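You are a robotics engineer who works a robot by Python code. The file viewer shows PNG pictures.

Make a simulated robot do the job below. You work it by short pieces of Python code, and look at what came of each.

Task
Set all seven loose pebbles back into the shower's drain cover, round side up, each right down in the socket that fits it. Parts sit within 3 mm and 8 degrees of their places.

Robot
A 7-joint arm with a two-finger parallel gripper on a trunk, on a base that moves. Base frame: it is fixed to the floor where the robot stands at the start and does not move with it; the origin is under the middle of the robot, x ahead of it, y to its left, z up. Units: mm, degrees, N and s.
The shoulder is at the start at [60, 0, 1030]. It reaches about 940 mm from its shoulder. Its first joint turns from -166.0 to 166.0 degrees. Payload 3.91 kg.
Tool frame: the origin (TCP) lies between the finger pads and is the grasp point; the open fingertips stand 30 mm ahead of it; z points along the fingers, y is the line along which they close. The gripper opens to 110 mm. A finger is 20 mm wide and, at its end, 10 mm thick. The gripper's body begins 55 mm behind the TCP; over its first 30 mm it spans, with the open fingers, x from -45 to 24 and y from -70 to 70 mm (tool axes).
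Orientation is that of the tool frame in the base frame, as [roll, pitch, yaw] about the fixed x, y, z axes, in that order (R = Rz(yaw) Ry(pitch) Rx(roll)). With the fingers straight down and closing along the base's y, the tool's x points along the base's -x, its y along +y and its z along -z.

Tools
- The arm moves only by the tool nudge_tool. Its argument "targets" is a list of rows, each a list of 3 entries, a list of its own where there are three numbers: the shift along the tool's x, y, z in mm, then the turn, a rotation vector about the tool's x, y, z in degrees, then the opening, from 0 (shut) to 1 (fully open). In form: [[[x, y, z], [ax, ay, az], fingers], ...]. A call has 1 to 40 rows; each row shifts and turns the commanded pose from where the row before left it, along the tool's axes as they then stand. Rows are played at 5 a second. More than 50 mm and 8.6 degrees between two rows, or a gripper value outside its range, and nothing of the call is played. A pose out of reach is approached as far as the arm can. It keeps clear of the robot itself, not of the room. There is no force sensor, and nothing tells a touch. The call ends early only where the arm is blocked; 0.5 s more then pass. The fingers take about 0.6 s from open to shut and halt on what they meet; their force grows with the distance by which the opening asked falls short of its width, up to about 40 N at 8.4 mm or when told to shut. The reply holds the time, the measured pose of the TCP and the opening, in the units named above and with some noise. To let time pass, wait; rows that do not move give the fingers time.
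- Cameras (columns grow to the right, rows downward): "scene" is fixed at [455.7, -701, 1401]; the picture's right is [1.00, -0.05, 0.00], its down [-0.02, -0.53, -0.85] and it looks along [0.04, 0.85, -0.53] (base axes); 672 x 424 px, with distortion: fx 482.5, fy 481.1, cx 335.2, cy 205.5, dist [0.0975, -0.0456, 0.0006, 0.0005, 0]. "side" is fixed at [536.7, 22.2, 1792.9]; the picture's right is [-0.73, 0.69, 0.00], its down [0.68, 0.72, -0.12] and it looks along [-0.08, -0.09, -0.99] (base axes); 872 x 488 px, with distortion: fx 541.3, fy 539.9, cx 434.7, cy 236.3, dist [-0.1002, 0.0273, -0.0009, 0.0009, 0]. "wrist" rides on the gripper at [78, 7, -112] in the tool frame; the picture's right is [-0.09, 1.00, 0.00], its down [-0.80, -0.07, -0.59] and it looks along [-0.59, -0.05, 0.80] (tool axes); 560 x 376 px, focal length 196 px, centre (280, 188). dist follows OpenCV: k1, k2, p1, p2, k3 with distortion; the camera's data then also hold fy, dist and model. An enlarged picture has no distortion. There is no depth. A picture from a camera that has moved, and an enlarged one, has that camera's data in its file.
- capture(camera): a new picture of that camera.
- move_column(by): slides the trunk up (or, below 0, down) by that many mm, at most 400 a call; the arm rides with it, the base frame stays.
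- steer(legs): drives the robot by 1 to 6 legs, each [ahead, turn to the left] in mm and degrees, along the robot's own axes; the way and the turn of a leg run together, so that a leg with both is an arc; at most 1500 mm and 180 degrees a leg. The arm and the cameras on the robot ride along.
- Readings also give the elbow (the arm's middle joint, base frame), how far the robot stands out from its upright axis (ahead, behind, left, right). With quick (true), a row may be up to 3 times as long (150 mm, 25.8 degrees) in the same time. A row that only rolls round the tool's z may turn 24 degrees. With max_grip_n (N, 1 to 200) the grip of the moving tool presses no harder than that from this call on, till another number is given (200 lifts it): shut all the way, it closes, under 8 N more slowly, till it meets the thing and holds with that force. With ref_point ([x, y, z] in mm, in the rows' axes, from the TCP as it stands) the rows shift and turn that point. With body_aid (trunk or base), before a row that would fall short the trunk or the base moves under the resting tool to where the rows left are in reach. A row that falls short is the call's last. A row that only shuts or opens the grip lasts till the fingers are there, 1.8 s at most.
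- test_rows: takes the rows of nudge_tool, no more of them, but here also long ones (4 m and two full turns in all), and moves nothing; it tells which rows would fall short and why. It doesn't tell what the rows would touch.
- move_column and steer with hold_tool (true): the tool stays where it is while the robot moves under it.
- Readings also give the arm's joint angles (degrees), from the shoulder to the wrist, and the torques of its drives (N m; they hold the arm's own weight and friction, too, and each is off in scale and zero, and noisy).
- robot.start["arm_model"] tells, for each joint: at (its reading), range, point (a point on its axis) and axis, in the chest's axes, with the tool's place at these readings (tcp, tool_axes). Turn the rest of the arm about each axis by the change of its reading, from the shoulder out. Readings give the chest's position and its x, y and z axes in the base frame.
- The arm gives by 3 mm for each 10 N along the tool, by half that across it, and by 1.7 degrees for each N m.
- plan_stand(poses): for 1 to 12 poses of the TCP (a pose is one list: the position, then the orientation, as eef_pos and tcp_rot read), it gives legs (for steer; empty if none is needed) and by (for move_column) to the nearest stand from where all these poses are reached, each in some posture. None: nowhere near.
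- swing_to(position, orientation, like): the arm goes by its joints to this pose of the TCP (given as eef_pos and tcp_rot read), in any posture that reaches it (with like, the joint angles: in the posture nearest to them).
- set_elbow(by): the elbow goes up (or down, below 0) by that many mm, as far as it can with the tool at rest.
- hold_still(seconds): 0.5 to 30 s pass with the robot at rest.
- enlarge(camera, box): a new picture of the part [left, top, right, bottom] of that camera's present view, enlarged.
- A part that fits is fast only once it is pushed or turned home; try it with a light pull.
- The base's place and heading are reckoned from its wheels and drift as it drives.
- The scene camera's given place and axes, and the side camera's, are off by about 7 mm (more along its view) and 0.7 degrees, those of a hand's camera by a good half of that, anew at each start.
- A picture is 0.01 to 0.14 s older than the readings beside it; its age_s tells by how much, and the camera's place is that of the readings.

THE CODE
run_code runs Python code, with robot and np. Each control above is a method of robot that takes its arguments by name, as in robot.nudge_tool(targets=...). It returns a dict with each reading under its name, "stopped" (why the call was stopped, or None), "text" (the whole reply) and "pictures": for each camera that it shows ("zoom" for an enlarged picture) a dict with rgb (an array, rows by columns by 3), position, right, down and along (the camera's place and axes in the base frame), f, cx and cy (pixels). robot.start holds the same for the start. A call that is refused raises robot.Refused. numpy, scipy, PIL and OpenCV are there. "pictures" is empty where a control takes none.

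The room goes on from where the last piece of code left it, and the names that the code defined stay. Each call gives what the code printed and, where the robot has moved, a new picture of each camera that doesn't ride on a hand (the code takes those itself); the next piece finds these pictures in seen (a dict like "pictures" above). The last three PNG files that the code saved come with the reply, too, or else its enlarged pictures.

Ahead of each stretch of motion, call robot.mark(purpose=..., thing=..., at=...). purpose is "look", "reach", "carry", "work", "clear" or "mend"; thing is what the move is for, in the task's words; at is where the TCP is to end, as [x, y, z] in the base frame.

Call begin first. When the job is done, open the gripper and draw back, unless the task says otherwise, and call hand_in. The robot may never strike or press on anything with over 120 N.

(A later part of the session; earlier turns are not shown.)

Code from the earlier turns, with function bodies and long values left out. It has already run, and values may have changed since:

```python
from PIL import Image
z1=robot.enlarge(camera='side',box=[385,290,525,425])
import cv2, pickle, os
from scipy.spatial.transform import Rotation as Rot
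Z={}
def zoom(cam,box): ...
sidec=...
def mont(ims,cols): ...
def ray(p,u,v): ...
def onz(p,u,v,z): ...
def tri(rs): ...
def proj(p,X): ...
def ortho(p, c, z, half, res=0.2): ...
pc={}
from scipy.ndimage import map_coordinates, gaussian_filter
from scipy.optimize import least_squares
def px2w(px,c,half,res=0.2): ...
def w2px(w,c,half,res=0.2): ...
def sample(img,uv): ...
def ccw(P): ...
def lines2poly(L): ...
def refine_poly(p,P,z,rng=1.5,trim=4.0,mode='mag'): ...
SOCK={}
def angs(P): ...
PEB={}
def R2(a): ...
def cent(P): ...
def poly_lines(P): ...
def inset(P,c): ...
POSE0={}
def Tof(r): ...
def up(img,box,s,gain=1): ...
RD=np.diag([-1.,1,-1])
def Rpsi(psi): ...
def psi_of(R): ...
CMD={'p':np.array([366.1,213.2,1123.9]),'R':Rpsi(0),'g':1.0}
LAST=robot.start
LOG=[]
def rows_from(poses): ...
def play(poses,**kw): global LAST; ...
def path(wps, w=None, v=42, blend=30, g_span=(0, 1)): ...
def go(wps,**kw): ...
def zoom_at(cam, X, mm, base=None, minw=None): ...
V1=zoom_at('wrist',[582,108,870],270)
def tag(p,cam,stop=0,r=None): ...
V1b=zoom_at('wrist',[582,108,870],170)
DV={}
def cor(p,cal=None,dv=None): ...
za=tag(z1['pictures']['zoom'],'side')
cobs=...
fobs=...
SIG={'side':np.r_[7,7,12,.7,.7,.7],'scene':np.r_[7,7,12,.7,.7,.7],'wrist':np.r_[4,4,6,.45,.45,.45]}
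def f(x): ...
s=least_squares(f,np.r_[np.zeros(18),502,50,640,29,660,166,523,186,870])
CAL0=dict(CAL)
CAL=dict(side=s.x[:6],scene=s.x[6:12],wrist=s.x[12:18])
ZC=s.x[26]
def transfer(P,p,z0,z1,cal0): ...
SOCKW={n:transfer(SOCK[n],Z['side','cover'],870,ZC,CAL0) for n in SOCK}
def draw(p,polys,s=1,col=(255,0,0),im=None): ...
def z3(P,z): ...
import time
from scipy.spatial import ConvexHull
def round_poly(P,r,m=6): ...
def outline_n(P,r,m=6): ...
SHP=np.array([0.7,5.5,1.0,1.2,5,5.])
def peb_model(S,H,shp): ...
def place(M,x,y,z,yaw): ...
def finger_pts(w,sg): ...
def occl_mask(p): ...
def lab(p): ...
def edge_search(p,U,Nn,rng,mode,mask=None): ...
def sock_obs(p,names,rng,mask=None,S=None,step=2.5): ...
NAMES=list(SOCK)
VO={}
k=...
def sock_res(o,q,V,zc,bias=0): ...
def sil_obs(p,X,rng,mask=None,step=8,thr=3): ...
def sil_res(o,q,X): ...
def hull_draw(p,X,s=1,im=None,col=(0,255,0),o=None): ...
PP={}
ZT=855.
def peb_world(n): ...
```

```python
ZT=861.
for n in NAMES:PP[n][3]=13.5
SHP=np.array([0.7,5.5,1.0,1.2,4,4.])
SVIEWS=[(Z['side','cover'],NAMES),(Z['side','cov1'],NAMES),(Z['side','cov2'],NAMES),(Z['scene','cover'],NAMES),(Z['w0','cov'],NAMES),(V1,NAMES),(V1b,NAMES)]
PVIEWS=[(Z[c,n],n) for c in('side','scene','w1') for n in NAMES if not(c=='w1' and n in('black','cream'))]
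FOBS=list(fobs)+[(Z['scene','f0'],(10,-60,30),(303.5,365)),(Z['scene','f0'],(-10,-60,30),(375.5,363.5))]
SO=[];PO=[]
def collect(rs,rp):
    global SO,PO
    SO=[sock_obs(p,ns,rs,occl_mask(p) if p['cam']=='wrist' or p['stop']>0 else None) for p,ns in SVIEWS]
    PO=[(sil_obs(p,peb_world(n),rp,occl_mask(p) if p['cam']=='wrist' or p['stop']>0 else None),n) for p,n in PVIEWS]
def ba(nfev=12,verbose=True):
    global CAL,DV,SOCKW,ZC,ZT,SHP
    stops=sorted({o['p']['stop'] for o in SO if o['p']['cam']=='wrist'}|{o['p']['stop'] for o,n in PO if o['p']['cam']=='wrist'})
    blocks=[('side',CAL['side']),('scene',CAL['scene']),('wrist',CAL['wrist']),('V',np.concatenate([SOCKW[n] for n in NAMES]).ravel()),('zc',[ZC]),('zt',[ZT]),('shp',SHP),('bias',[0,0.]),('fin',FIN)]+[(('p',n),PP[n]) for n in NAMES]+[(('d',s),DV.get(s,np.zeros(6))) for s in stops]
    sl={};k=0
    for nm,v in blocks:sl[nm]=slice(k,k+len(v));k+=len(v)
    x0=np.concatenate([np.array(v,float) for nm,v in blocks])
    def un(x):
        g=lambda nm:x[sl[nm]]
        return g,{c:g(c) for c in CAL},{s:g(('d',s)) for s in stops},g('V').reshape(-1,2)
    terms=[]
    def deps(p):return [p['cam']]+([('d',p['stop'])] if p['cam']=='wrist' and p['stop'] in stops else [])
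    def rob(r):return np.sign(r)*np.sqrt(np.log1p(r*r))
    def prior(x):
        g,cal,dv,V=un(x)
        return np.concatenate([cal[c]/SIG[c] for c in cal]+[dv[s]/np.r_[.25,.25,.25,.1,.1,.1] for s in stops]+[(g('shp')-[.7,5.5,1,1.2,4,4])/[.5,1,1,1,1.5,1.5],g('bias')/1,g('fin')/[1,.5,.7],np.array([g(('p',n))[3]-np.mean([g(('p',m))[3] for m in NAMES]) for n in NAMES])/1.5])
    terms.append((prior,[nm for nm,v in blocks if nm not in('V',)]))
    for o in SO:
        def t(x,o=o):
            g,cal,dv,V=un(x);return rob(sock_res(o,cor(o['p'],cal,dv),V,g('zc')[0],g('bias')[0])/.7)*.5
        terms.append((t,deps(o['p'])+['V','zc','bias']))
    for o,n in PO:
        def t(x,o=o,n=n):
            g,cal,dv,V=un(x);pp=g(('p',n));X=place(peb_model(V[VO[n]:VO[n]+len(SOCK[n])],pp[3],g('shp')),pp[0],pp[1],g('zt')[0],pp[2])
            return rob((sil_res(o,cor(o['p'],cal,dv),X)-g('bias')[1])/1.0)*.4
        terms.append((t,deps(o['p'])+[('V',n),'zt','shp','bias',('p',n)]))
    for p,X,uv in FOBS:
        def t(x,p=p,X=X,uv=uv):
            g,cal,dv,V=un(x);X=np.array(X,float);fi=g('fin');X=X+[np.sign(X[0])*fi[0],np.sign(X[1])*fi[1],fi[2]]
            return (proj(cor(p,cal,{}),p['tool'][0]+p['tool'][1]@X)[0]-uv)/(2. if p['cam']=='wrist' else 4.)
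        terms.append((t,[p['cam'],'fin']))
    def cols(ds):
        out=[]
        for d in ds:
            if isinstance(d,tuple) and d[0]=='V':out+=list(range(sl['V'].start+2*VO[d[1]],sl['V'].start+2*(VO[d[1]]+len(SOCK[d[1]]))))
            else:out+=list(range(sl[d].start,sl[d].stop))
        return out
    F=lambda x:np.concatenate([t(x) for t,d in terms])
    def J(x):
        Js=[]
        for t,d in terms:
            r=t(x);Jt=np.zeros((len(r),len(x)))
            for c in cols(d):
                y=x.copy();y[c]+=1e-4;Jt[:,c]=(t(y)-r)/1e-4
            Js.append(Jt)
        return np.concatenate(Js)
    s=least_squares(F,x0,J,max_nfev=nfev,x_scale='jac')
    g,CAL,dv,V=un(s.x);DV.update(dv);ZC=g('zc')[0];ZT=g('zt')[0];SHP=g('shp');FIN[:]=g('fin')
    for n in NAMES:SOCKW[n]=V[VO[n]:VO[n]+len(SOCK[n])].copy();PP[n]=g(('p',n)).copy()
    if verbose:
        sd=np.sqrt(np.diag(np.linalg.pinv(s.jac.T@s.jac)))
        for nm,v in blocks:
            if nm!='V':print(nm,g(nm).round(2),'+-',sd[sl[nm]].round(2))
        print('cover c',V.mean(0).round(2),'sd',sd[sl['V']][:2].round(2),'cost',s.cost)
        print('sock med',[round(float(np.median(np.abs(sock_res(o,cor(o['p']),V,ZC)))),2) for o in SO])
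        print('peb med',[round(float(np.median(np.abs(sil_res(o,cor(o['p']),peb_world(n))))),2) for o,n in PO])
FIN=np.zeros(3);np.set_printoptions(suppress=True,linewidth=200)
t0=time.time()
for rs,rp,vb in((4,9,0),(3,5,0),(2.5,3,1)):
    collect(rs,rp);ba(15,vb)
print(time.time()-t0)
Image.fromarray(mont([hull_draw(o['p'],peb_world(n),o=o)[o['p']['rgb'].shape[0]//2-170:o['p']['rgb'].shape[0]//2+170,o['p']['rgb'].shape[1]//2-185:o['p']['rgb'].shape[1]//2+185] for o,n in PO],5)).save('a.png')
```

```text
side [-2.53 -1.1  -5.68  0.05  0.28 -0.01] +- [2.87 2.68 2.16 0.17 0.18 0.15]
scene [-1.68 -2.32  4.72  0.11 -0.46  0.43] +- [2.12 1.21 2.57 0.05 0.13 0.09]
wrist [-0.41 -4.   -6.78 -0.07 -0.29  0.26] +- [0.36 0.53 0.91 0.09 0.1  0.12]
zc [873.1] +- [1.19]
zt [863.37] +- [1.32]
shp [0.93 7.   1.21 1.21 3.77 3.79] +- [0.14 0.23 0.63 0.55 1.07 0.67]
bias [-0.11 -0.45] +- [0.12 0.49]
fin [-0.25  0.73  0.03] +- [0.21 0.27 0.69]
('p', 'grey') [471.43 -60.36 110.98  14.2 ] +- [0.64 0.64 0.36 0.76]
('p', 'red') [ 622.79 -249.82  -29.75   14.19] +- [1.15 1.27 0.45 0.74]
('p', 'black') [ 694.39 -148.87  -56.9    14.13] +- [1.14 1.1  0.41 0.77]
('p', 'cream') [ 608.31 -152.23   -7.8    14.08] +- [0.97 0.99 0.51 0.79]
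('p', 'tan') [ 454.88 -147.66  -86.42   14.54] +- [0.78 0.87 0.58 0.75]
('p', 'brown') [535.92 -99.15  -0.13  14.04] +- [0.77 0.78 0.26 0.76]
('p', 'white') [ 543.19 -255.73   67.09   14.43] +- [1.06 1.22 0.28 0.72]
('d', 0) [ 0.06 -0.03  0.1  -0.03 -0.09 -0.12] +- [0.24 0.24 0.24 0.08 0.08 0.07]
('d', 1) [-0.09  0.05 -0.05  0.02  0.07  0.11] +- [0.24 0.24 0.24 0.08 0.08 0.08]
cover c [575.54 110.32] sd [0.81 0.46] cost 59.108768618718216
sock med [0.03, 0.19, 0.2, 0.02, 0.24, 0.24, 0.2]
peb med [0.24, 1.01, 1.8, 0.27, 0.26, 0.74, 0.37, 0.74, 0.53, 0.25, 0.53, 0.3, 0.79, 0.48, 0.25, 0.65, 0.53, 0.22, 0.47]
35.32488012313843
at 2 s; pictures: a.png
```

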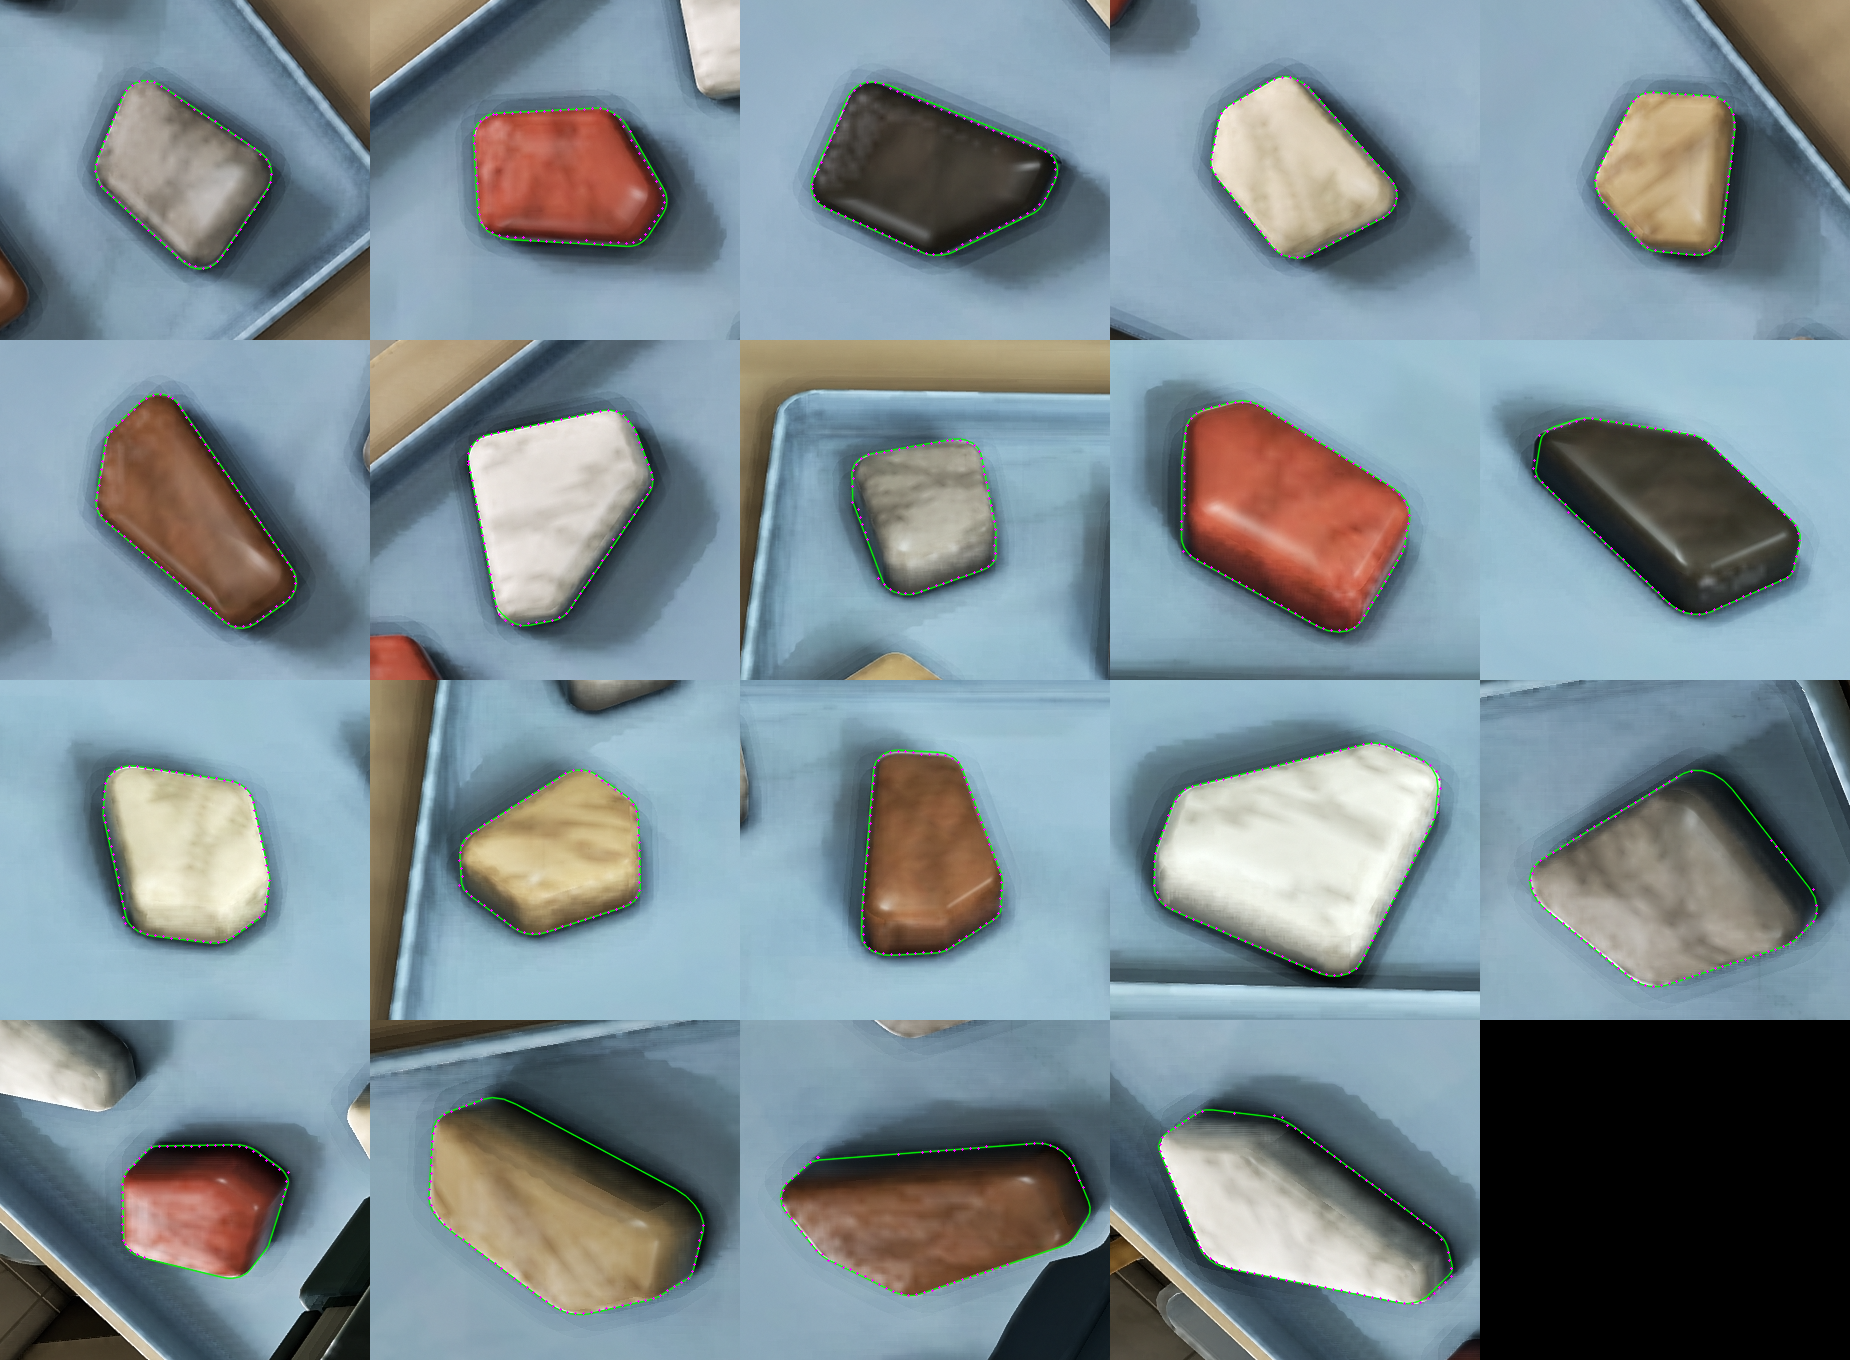

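```python
def outline(n):
    S=SOCKW[n];return round_poly(inset(S-cent(S),SHP[0]),min(SHP[1],6.5),8)
def densify(P,st=.5):
    return np.concatenate([np.linspace(a,b,max(2,int(np.linalg.norm(b-a)/st)),endpoint=False) for a,b in zip(P,np.roll(P,-1,0))])
def grip_geom(n,psi,xo):
    # psi: tool yaw at the socket; xo: pad centre along the tool's forward direction from the centroid
    L=densify(outline(n),.2)@R2(psi);m=np.abs(L[:,0]-xo)<=10
    hi,lo=L[m][L[m,1].argmax()],L[m][L[m,1].argmin()]
    return R2(psi)@np.array([xo,(hi[1]+lo[1])/2]),hi[1]-lo[1],hi[0],lo[0]
def fingers2d(c,psi,w):
    return [np.array([(-10,s*w/2),(10,s*w/2),(10,s*(w/2+10)),(-10,s*(w/2+10))])@R2(psi).T+c for s in(1,-1)]
def pdist(A,B):
    from scipy.spatial import cKDTree
    a,b=densify(A),densify(B);d=cKDTree(a).query(b)[0].min()
    return -d-1 if any(cv2.pointPolygonTest(B.astype(np.float32),tuple(map(float,x)),False)>0 for x in a[::4]) else d
def sn(n):
    ns,_=poly_lines(SOCKW[n]);return np.degrees(np.arctan2(ns[:,1],ns[:,0]))
for n in NAMES:print(n,sn(n).round(1),cent(SOCKW[n]).round(1))
ORDER=['red','grey','cream','tan','black','brown','white']
GR={'red':(-13.8,3),'grey':(-92.2,0),'cream':(-6.5,0),'tan':(37.6,0),'black':(80.4,-8),'brown':(-3.7,0),'white':(-50,0)}
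def plan_plot(ORDER,GR):
    ims=[];ims2=[]
    for k,n in enumerate(ORDER):
        psi,xo=GR[n];c,w,xh,xl=grip_geom(n,psi,xo);C=cent(SOCKW[n])+c
        im=np.full((450,450,3),255,np.uint8);D=lambda P,col,im=im,cc=(577,110):cv2.polylines(im,[np.round(w2px(P,cc,90,.4)*16).astype(np.int32)],True,col,1,cv2.LINE_AA,4)
        for m in NAMES:D(SOCKW[m],(190,190,190))
        for m in ORDER[:k]:D(outline(m)+cent(SOCKW[m]),(0,0,255))
        D(outline(n)+cent(SOCKW[n]),(0,150,0));F=fingers2d(C,psi,w)+fingers2d(C,psi,w+8)
        for P in F:D(P,(255,0,0))
        cl=min([(round(pdist(P,outline(m)+cent(SOCKW[m])),1),m) for P in F for m in ORDER[:k]] or [(99,'')])
        Ct=PP[n][:2]+R2(PP[n][2])@c;pt=psi+PP[n][2]
        im2=ortho(cor(robot.start['pictures']['side']|{'cam':'side'}),PP[n][:2],870,90,.4)
        for P in fingers2d(Ct,pt,w+16):D(P,(255,0,0),im2,PP[n][:2])
        print(n,'w',round(w,1),'contacts x',round(xh,1),round(xl,1),'clear',cl,'pick',Ct.round(1),round(pt,1),'place',C.round(1),psi)
        ims.append(im);ims2.append(im2)
    Image.fromarray(mont(ims,4)).save('a.png');Image.fromarray(mont(ims2,4)).save('b.png')
plan_plot(ORDER,GR)
```

```text
grey [-176.3 -106.9   -8.4   81.6] [621.8 148.5]
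red [ 134.6 -162.5 -100.6   -8.4   73.1] [613.6 106.3]
black [129.4 167.4 -98.4  -8.3  79.4] [602.5  60.2]
cream [-173.2  -94.8  -45.1    3.9   81.6] [572.4 150.2]
tan [ 127.4 -143.3  -50.7   17.5   85.4] [566.1  97.9]
brown [171.6 -88.9 -51.5   6.8  81.6] [532.1 143. ]
white [ 90.6 171.8 -98.4  -8.8  36.7] [531.1  73.9]
red w 38.9 contacts x -7.0 -7.0 clear (99, '') pick [ 624.5 -252.4] -43.6 place [616.4 104.9] -13.8
grey w 48.4 contacts x -8.4 -9.9 clear (np.float64(9.9), 'red') pick [471.6 -60.7] 18.8 place [621.4 148.5] -92.2
cream w 49.2 contacts x -9.9 -6.4 clear (np.float64(7.7), 'red') pick [ 608.  -153.6] -14.3 place [572.3 148.8] -6.5
tan w 45.2 contacts x -9.6 -10.0 clear (np.float64(2.2), 'cream') pick [ 455.1 -147.5] -48.8 place [565.9  98.1] 37.6
black w 63.3 contacts x -11.9 -11.1 clear (np.float64(4.5), 'tan') pick [ 686.1 -149.9] 23.5 place [598.9  52.7] 80.4
brown w 70.3 contacts x -5.6 -9.9 clear (np.float64(2.3), 'tan') pick [536.  -97.8] -3.8 place [532.2 144.3] -3.7
white w 49.5 contacts x -9.9 -2.9 clear (np.float64(-1.1), 'tan') pick [ 544.5 -260.1] 17.1 place [527.6  71. ] -50
at 2 s; pictures: a.png, b.png
```

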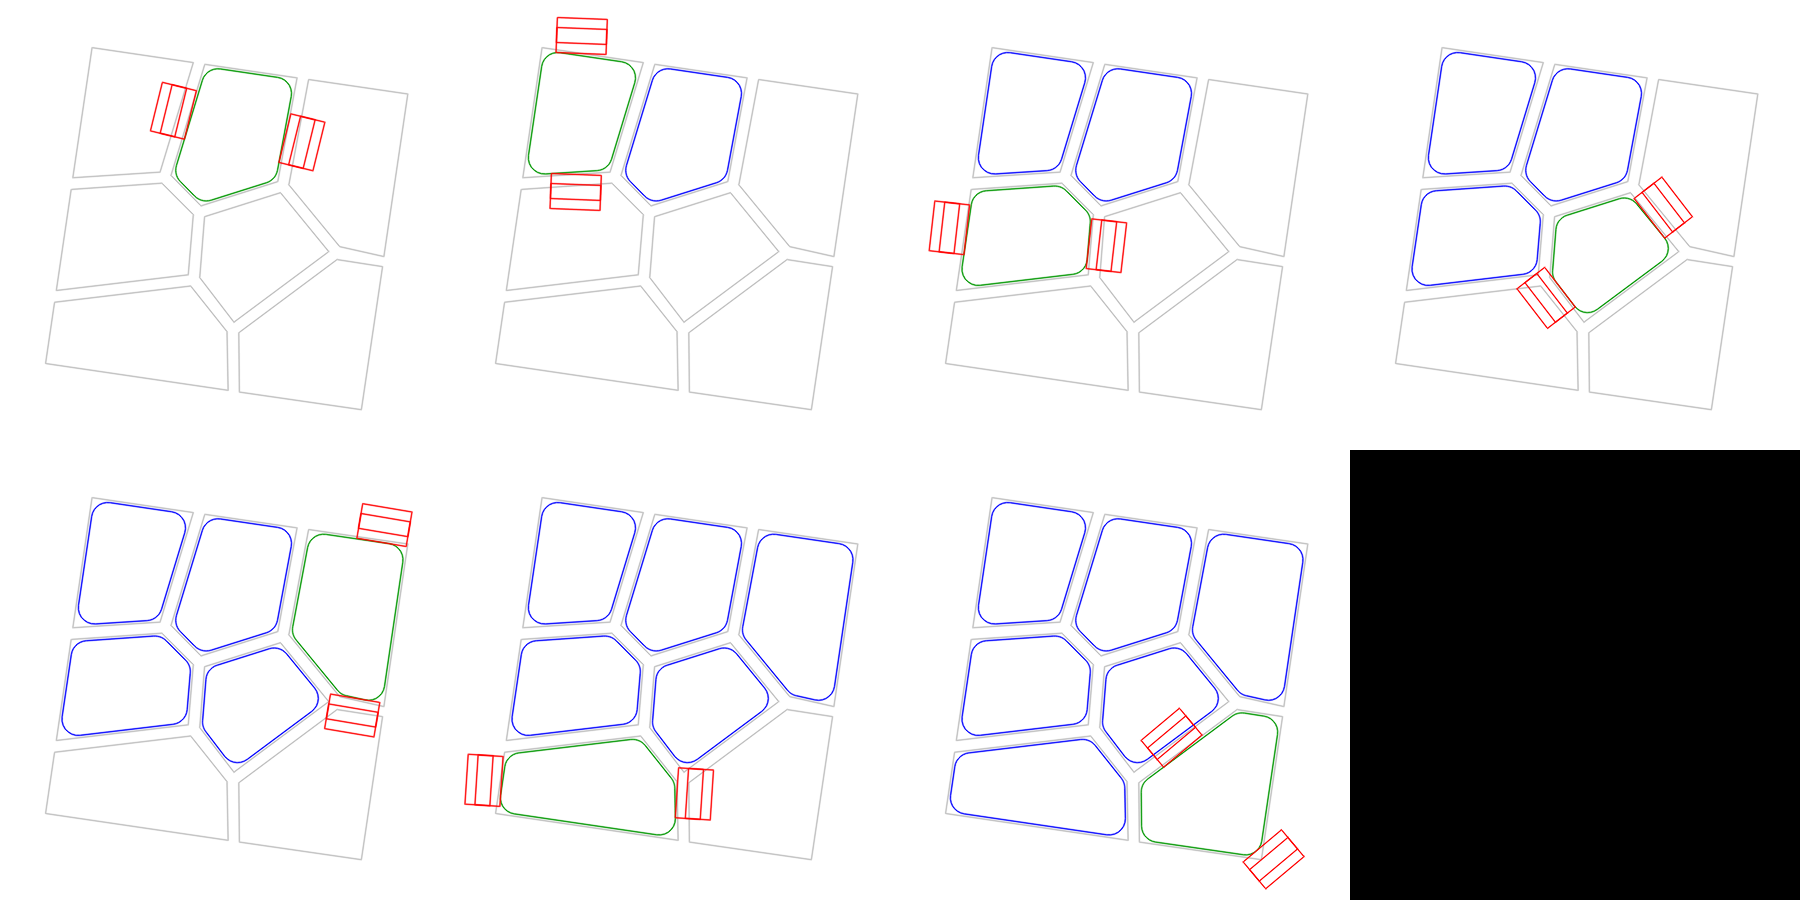

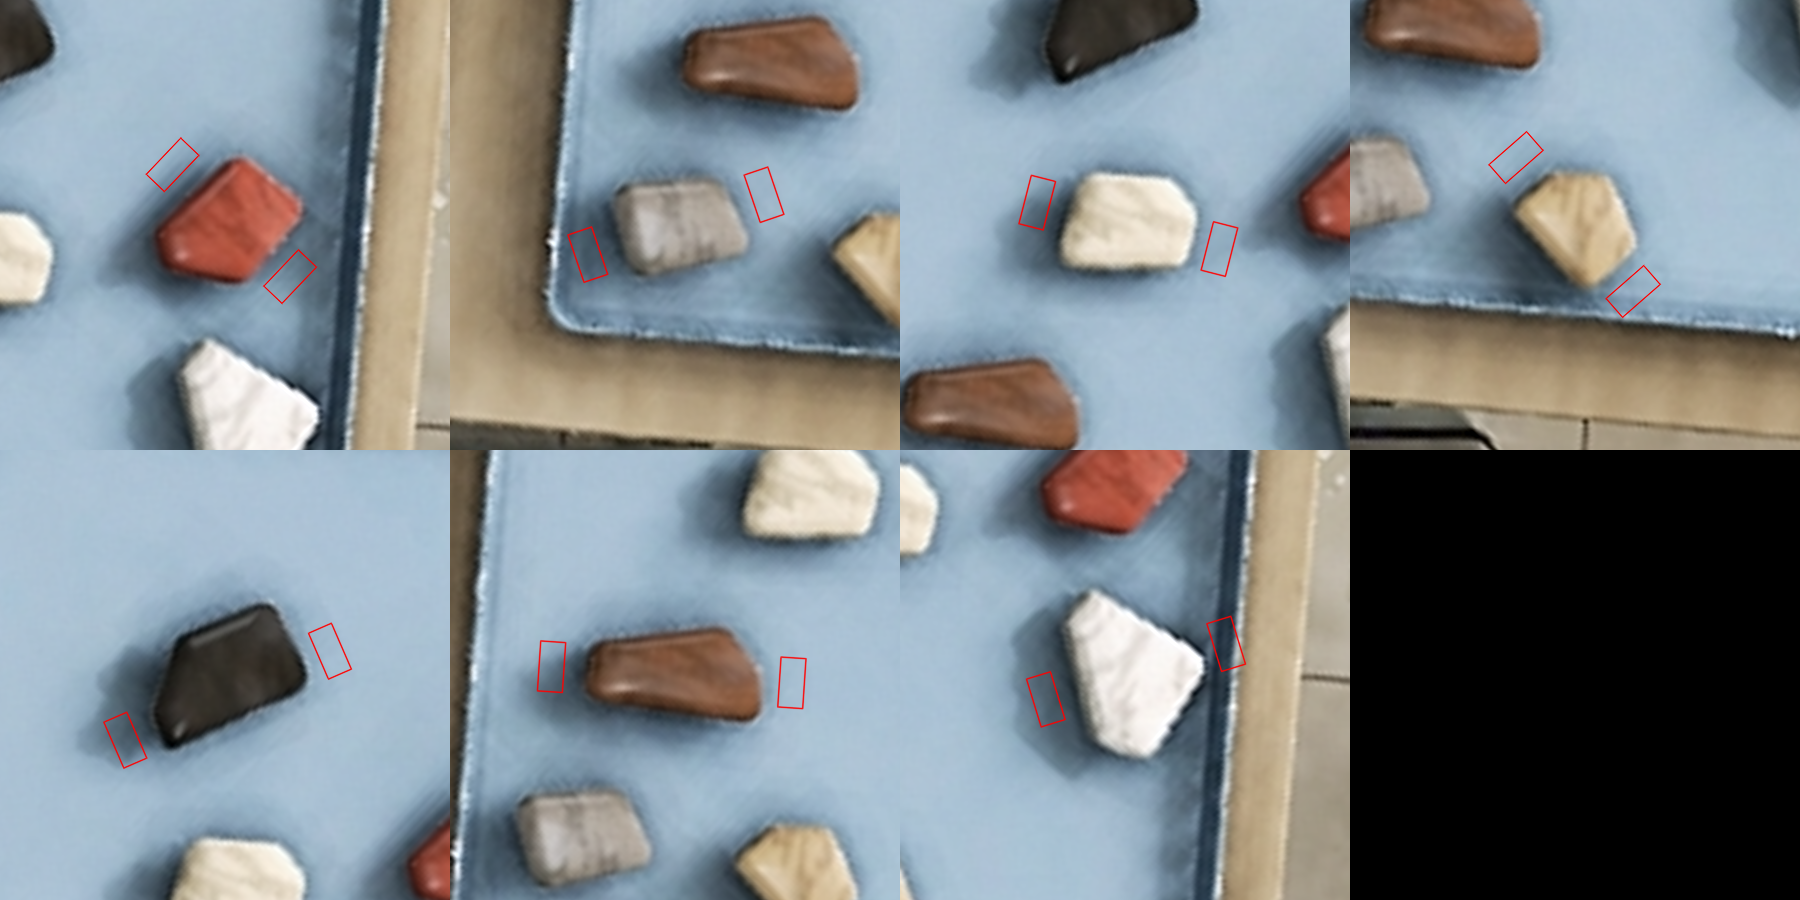

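```python
def pick_pose(n):
    psi,xo=GR[n];c,w,_,_=grip_geom(n,psi,xo);return PP[n][:2]+R2(PP[n][2])@c,psi+PP[n][2],w
c,ps,w=pick_pose('red')
robot.mark(purpose='reach',thing='red pebble',at=[float(c[0]),float(c[1]),898])
go([(c[0]-4,c[1]+12,945,ps+2),(c[0],c[1],925,ps)],w=w+16)
def wviews(names,mm=70):
    b=robot.capture(camera='wrist')['pictures']['wrist'];out=[]
    for n in names:
        X=np.r_[PP[n][:2],ZT+7];u,v=proj(b,X)[0]
        if (X-b['position'])@b['along']>30 and 20<u<540 and 15<v<230:out.append((zoom_at('wrist',X,mm*1.7,b),n))
    return b,out
b,vs=wviews(NAMES)
Image.fromarray(mont([b['rgb']]+[hull_draw(p,peb_world(n)) for p,n in vs],3)).save('a.png');print([n for p,n in vs])
fz=zoom_at('scene',[c[0],c[1],895],110)
Image.fromarray(draw(fz,[np.array([(x,sg*(LAST['width']/2+y),30) for x,y in((-10,0),(10,0),(10,10),(-10,10))])@Tof(LAST)[1].T+Tof(LAST)[0] for sg in(1,-1)],2)).save('b.png')
```

```text
t 5.2 pos [ 625.4 -251.6  925.2] psi -43.7 w 54.9 dev [0.89 0.77 0.2 ] [-0.21 -0.08 -0.15] stopped None q [20.8, 45.2, -5.5, 74.6, 4.4, 60.3, 16.8]
['red', 'black', 'cream', 'white']
at 5 s; pictures: scene, side, a.png, b.png
```

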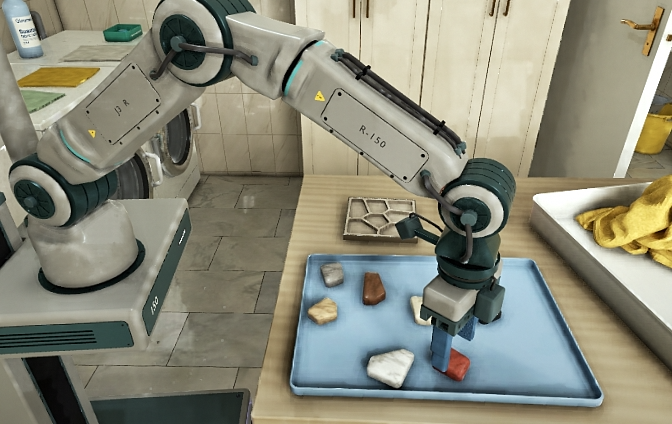

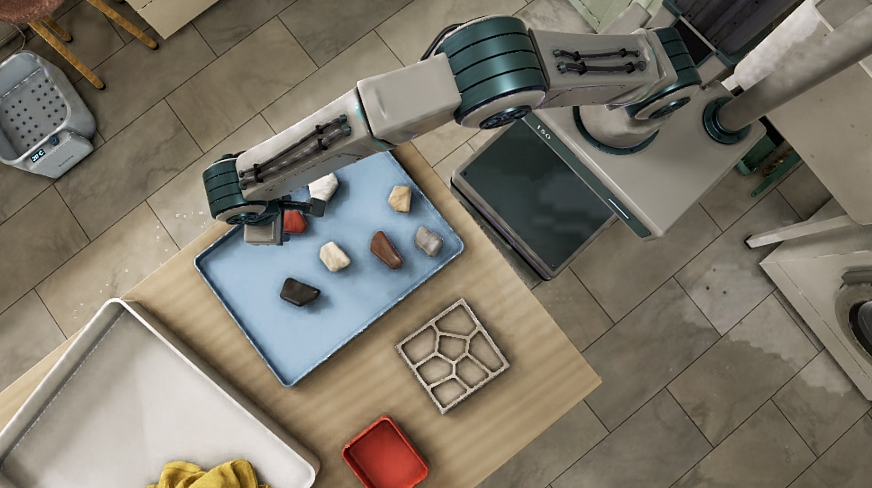

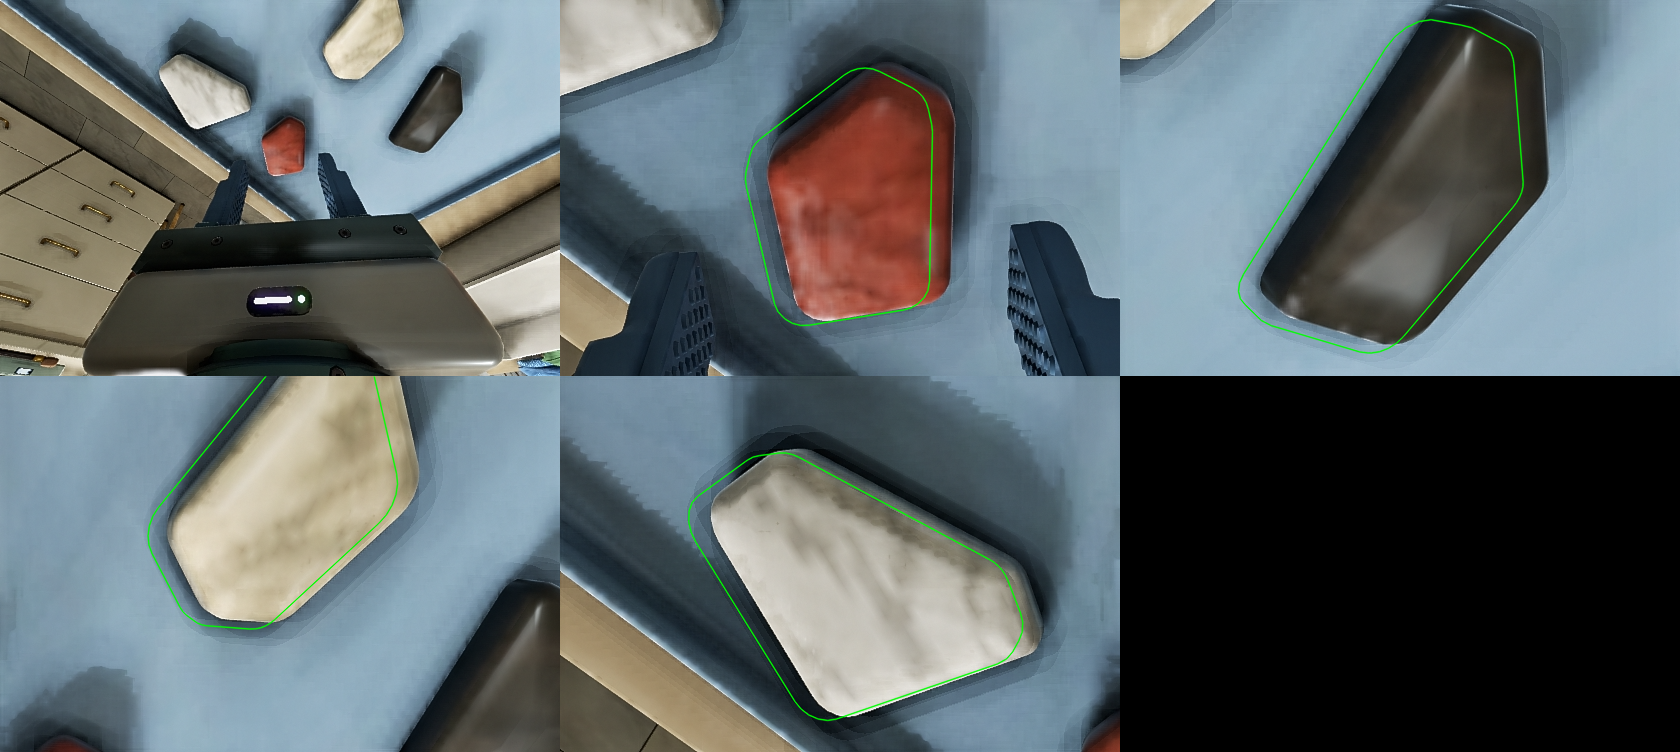

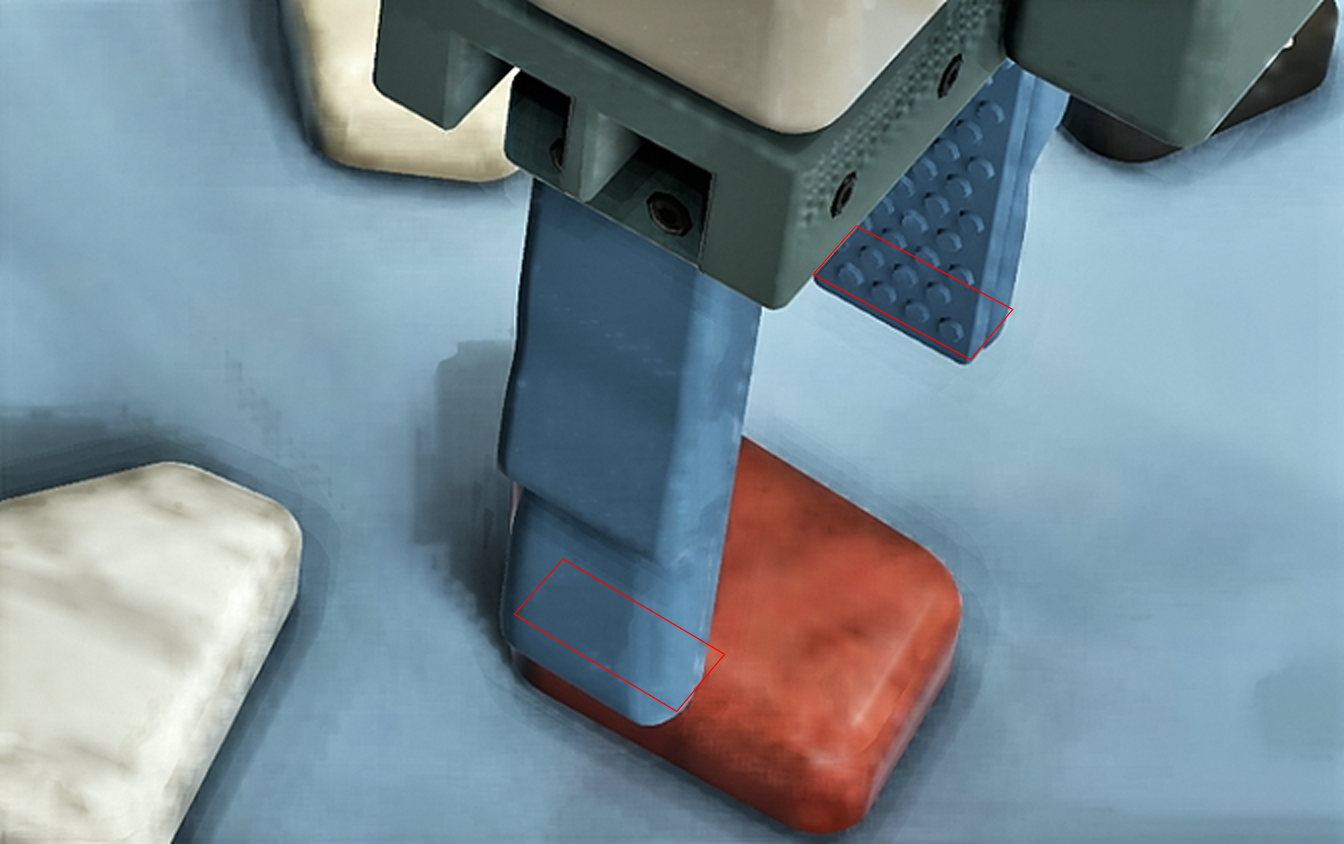

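```python
def fit_dv(stop,vs,svs=(),rngs=(12,6,3),init=None):
    DV[stop]=np.zeros(6) if init is None else np.array(init,float)
    for rng in rngs:
        os_=[(sil_obs(p,peb_world(n),rng,occl_mask(p)),peb_world(n)) for p,n in vs]
        so=[sock_obs(p,ns,rng,occl_mask(p)) for p,ns in svs];V=np.concatenate([SOCKW[n] for n in NAMES])
        f=lambda x:np.concatenate([sil_res(o,cor(o['p'],None,{stop:x}),X) for o,X in os_]+[sock_res(o,cor(o['p'],None,{stop:x}),V,ZC) for o in so]+[x/np.r_[3,3,3,.5,.5,.5]])
        s=least_squares(f,DV[stop],loss='cauchy',f_scale=max(1,rng/4));DV[stop]=s.x
    print('dv',stop,s.x.round(2),'med',np.median(np.abs(s.fun)).round(2))
fit_dv(2,vs,init=[-3,-2.5,0,0,0,0])
PVIEWS+=vs
FOBS+=[(fz,(-10,54.9/2,30),(966/2,365/2))]
# keep the edge points found with the fitted offset, then let the joint fit explain them
collect(2.5,3);ba(40,1)
collect(2.5,3);ba(20,1)
Image.fromarray(mont([hull_draw(o['p'],peb_world(n),o=o) for o,n in PO[-4:]],2)).save('a.png')
```

```text
dv 2 [-2.91 -3.66  0.36 -0.19 -0.07 -0.29] med 0.3
side [-4.45  0.05 -1.65  0.01  0.36 -0.52] +- [2.68 2.53 1.1  0.16 0.16 0.06]
scene [ 5.17 -1.9   9.89  0.16 -0.87  0.17] +- [0.84 1.   0.86 0.05 0.06 0.05]
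wrist [-1.03 -3.86 -5.96 -0.03 -0.08 -0.03] +- [0.29 0.52 0.8  0.08 0.07 0.07]
zc [873.63] +- [0.9]
zt [863.61] +- [0.96]
shp [0.9  6.97 1.32 1.29 3.96 3.88] +- [0.12 0.19 0.45 0.34 0.95 0.62]
bias [-0.1  -0.54] +- [0.12 0.43]
fin [-0.31  0.55  0.01] +- [0.2  0.24 0.69]
('p', 'grey') [473.05 -59.35 111.02  14.45] +- [0.32 0.28 0.36 0.59]
('p', 'red') [ 625.21 -246.4   -29.7    14.21] +- [0.37 0.37 0.35 0.58]
('p', 'black') [ 695.54 -145.21  -56.9    14.15] +- [0.42 0.36 0.28 0.57]
('p', 'cream') [ 610.03 -149.5    -7.73   14.24] +- [0.36 0.32 0.41 0.59]
('p', 'tan') [ 457.34 -146.33  -86.36   14.71] +- [0.31 0.3  0.57 0.57]
('p', 'brown') [537.56 -97.37  -0.15  14.23] +- [0.33 0.3  0.25 0.59]
('p', 'white') [ 546.15 -253.02   67.15   14.49] +- [0.34 0.34 0.24 0.56]
('d', 0) [ 0.04 -0.19  0.06 -0.13 -0.04 -0.09] +- [0.23 0.24 0.24 0.08 0.08 0.07]
('d', 1) [ 0.02  0.47 -0.07  0.08  0.04  0.26] +- [0.2  0.21 0.2  0.07 0.07 0.06]
('d', 2) [-0.2  -0.31  0.06 -0.03 -0.01 -0.08] +- [0.24 0.24 0.22 0.09 0.08 0.07]
cover c [575.17 111.38] sd [0.51 0.36] cost 79.33399114994272
sock med [0.07, 0.14, 0.08, 0.06, 0.17, 0.23, 0.13]
peb med [0.29, 0.96, 1.29, 0.37, 0.32, 0.82, 0.4, 0.81, 0.48, 0.32, 0.66, 0.41, 0.98, 0.52, 0.34, 0.75, 0.65, 0.41, 0.61, 0.61, 0.57, 0.57, 0.44]
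side [-4.28 -0.22 -1.63 -0.01  0.35 -0.52] +- [2.61 2.11 1.09 0.13 0.16 0.06]
scene [ 5.15 -1.9   9.88  0.16 -0.87  0.17] +- [0.84 1.   0.86 0.05 0.06 0.05]
wrist [-1.04 -3.87 -5.95 -0.03 -0.08 -0.03] +- [0.29 0.51 0.8  0.08 0.07 0.07]
zc [873.63] +- [0.9]
zt [863.58] +- [0.96]
shp [0.91 6.96 1.34 1.31 3.98 3.9 ] +- [0.12 0.19 0.46 0.36 0.97 0.63]
bias [-0.08 -0.49] +- [0.12 0.42]
fin [-0.31  0.55  0.02] +- [0.2  0.24 0.69]
('p', 'grey') [473.05 -59.35 110.98  14.49] +- [0.32 0.28 0.37 0.6 ]
('p', 'red') [ 625.2  -246.4   -29.69   14.26] +- [0.37 0.37 0.34 0.6 ]
('p', 'black') [ 695.54 -145.2   -56.88   14.18] +- [0.42 0.36 0.28 0.59]
('p', 'cream') [ 610.03 -149.5    -7.72   14.27] +- [0.36 0.32 0.41 0.61]
('p', 'tan') [ 457.35 -146.31  -86.32   14.73] +- [0.31 0.3  0.57 0.59]
('p', 'brown') [537.56 -97.36  -0.15  14.25] +- [0.33 0.3  0.25 0.6 ]
('p', 'white') [ 546.14 -253.02   67.15   14.5 ] +- [0.34 0.34 0.24 0.58]
('d', 0) [ 0.04 -0.19  0.06 -0.13 -0.04 -0.09] +- [0.23 0.24 0.24 0.08 0.08 0.07]
('d', 1) [ 0.03  0.47 -0.07  0.08  0.04  0.26] +- [0.2  0.21 0.2  0.07 0.07 0.06]
('d', 2) [-0.2  -0.31  0.06 -0.02 -0.01 -0.09] +- [0.24 0.24 0.22 0.09 0.08 0.07]
cover c [575.18 111.38] sd [0.51 0.36] cost 76.82488835733085
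sock med [0.04, 0.12, 0.05, 0.03, 0.23, 0.24, 0.05]
peb med [0.24, 0.96, 1.09, 0.22, 0.24, 0.72, 0.46, 0.73, 0.49, 0.26, 0.66, 0.45, 0.95, 0.41, 0.27, 0.7, 0.68, 0.46, 0.48, 0.47, 0.59, 0.46, 0.43]
at 5 s; pictures: a.png
```

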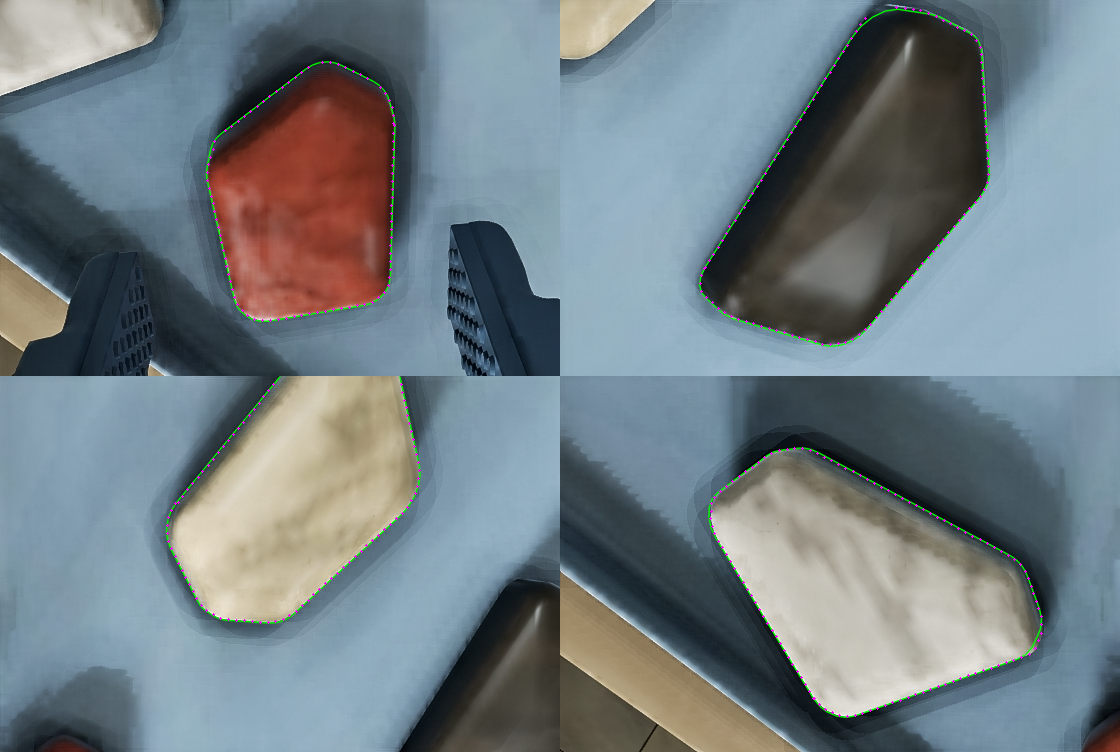

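```python
c,ps,w=pick_pose('red');print(c,ps,w)
OFF=np.array([.7,.6,.1])
tgt=np.r_[c,ZT+35.3]-OFF
robot.mark(purpose='reach',thing='red pebble',at=[float(x) for x in tgt])
P=path([(tgt[0],tgt[1],tgt[2]+12,ps),(*tgt,ps)],v=14,blend=8)
P+=[(tgt,Rpsi(ps),P[-1][2]),(tgt,Rpsi(ps),0.0)]
r=play(P,max_grip_n=20)
g1=zoom_at('wrist',np.r_[PP['red'][:2],ZT+7],100);g2=zoom_at('scene',np.r_[PP['red'][:2],ZT+7],100)
Image.fromarray(mont([hull_draw(g1,peb_world('red'),1.5),hull_draw(g2,peb_world('red'),1.4)],2)).save('a.png')
```

```text
[ 626.87338093 -248.99545458] -43.493403428425154 38.74707752642392
t 7.2 pos [ 625.4 -248.7  898.9] psi -43.5 w 38.0 dev [-0.77  0.9   0.12] [-0.21 -0.08 -0.01] stopped None q [20.6, 47.0, -5.4, 75.8, 4.6, 57.3, 16.8]
at 7 s; pictures: scene, side, a.png
```

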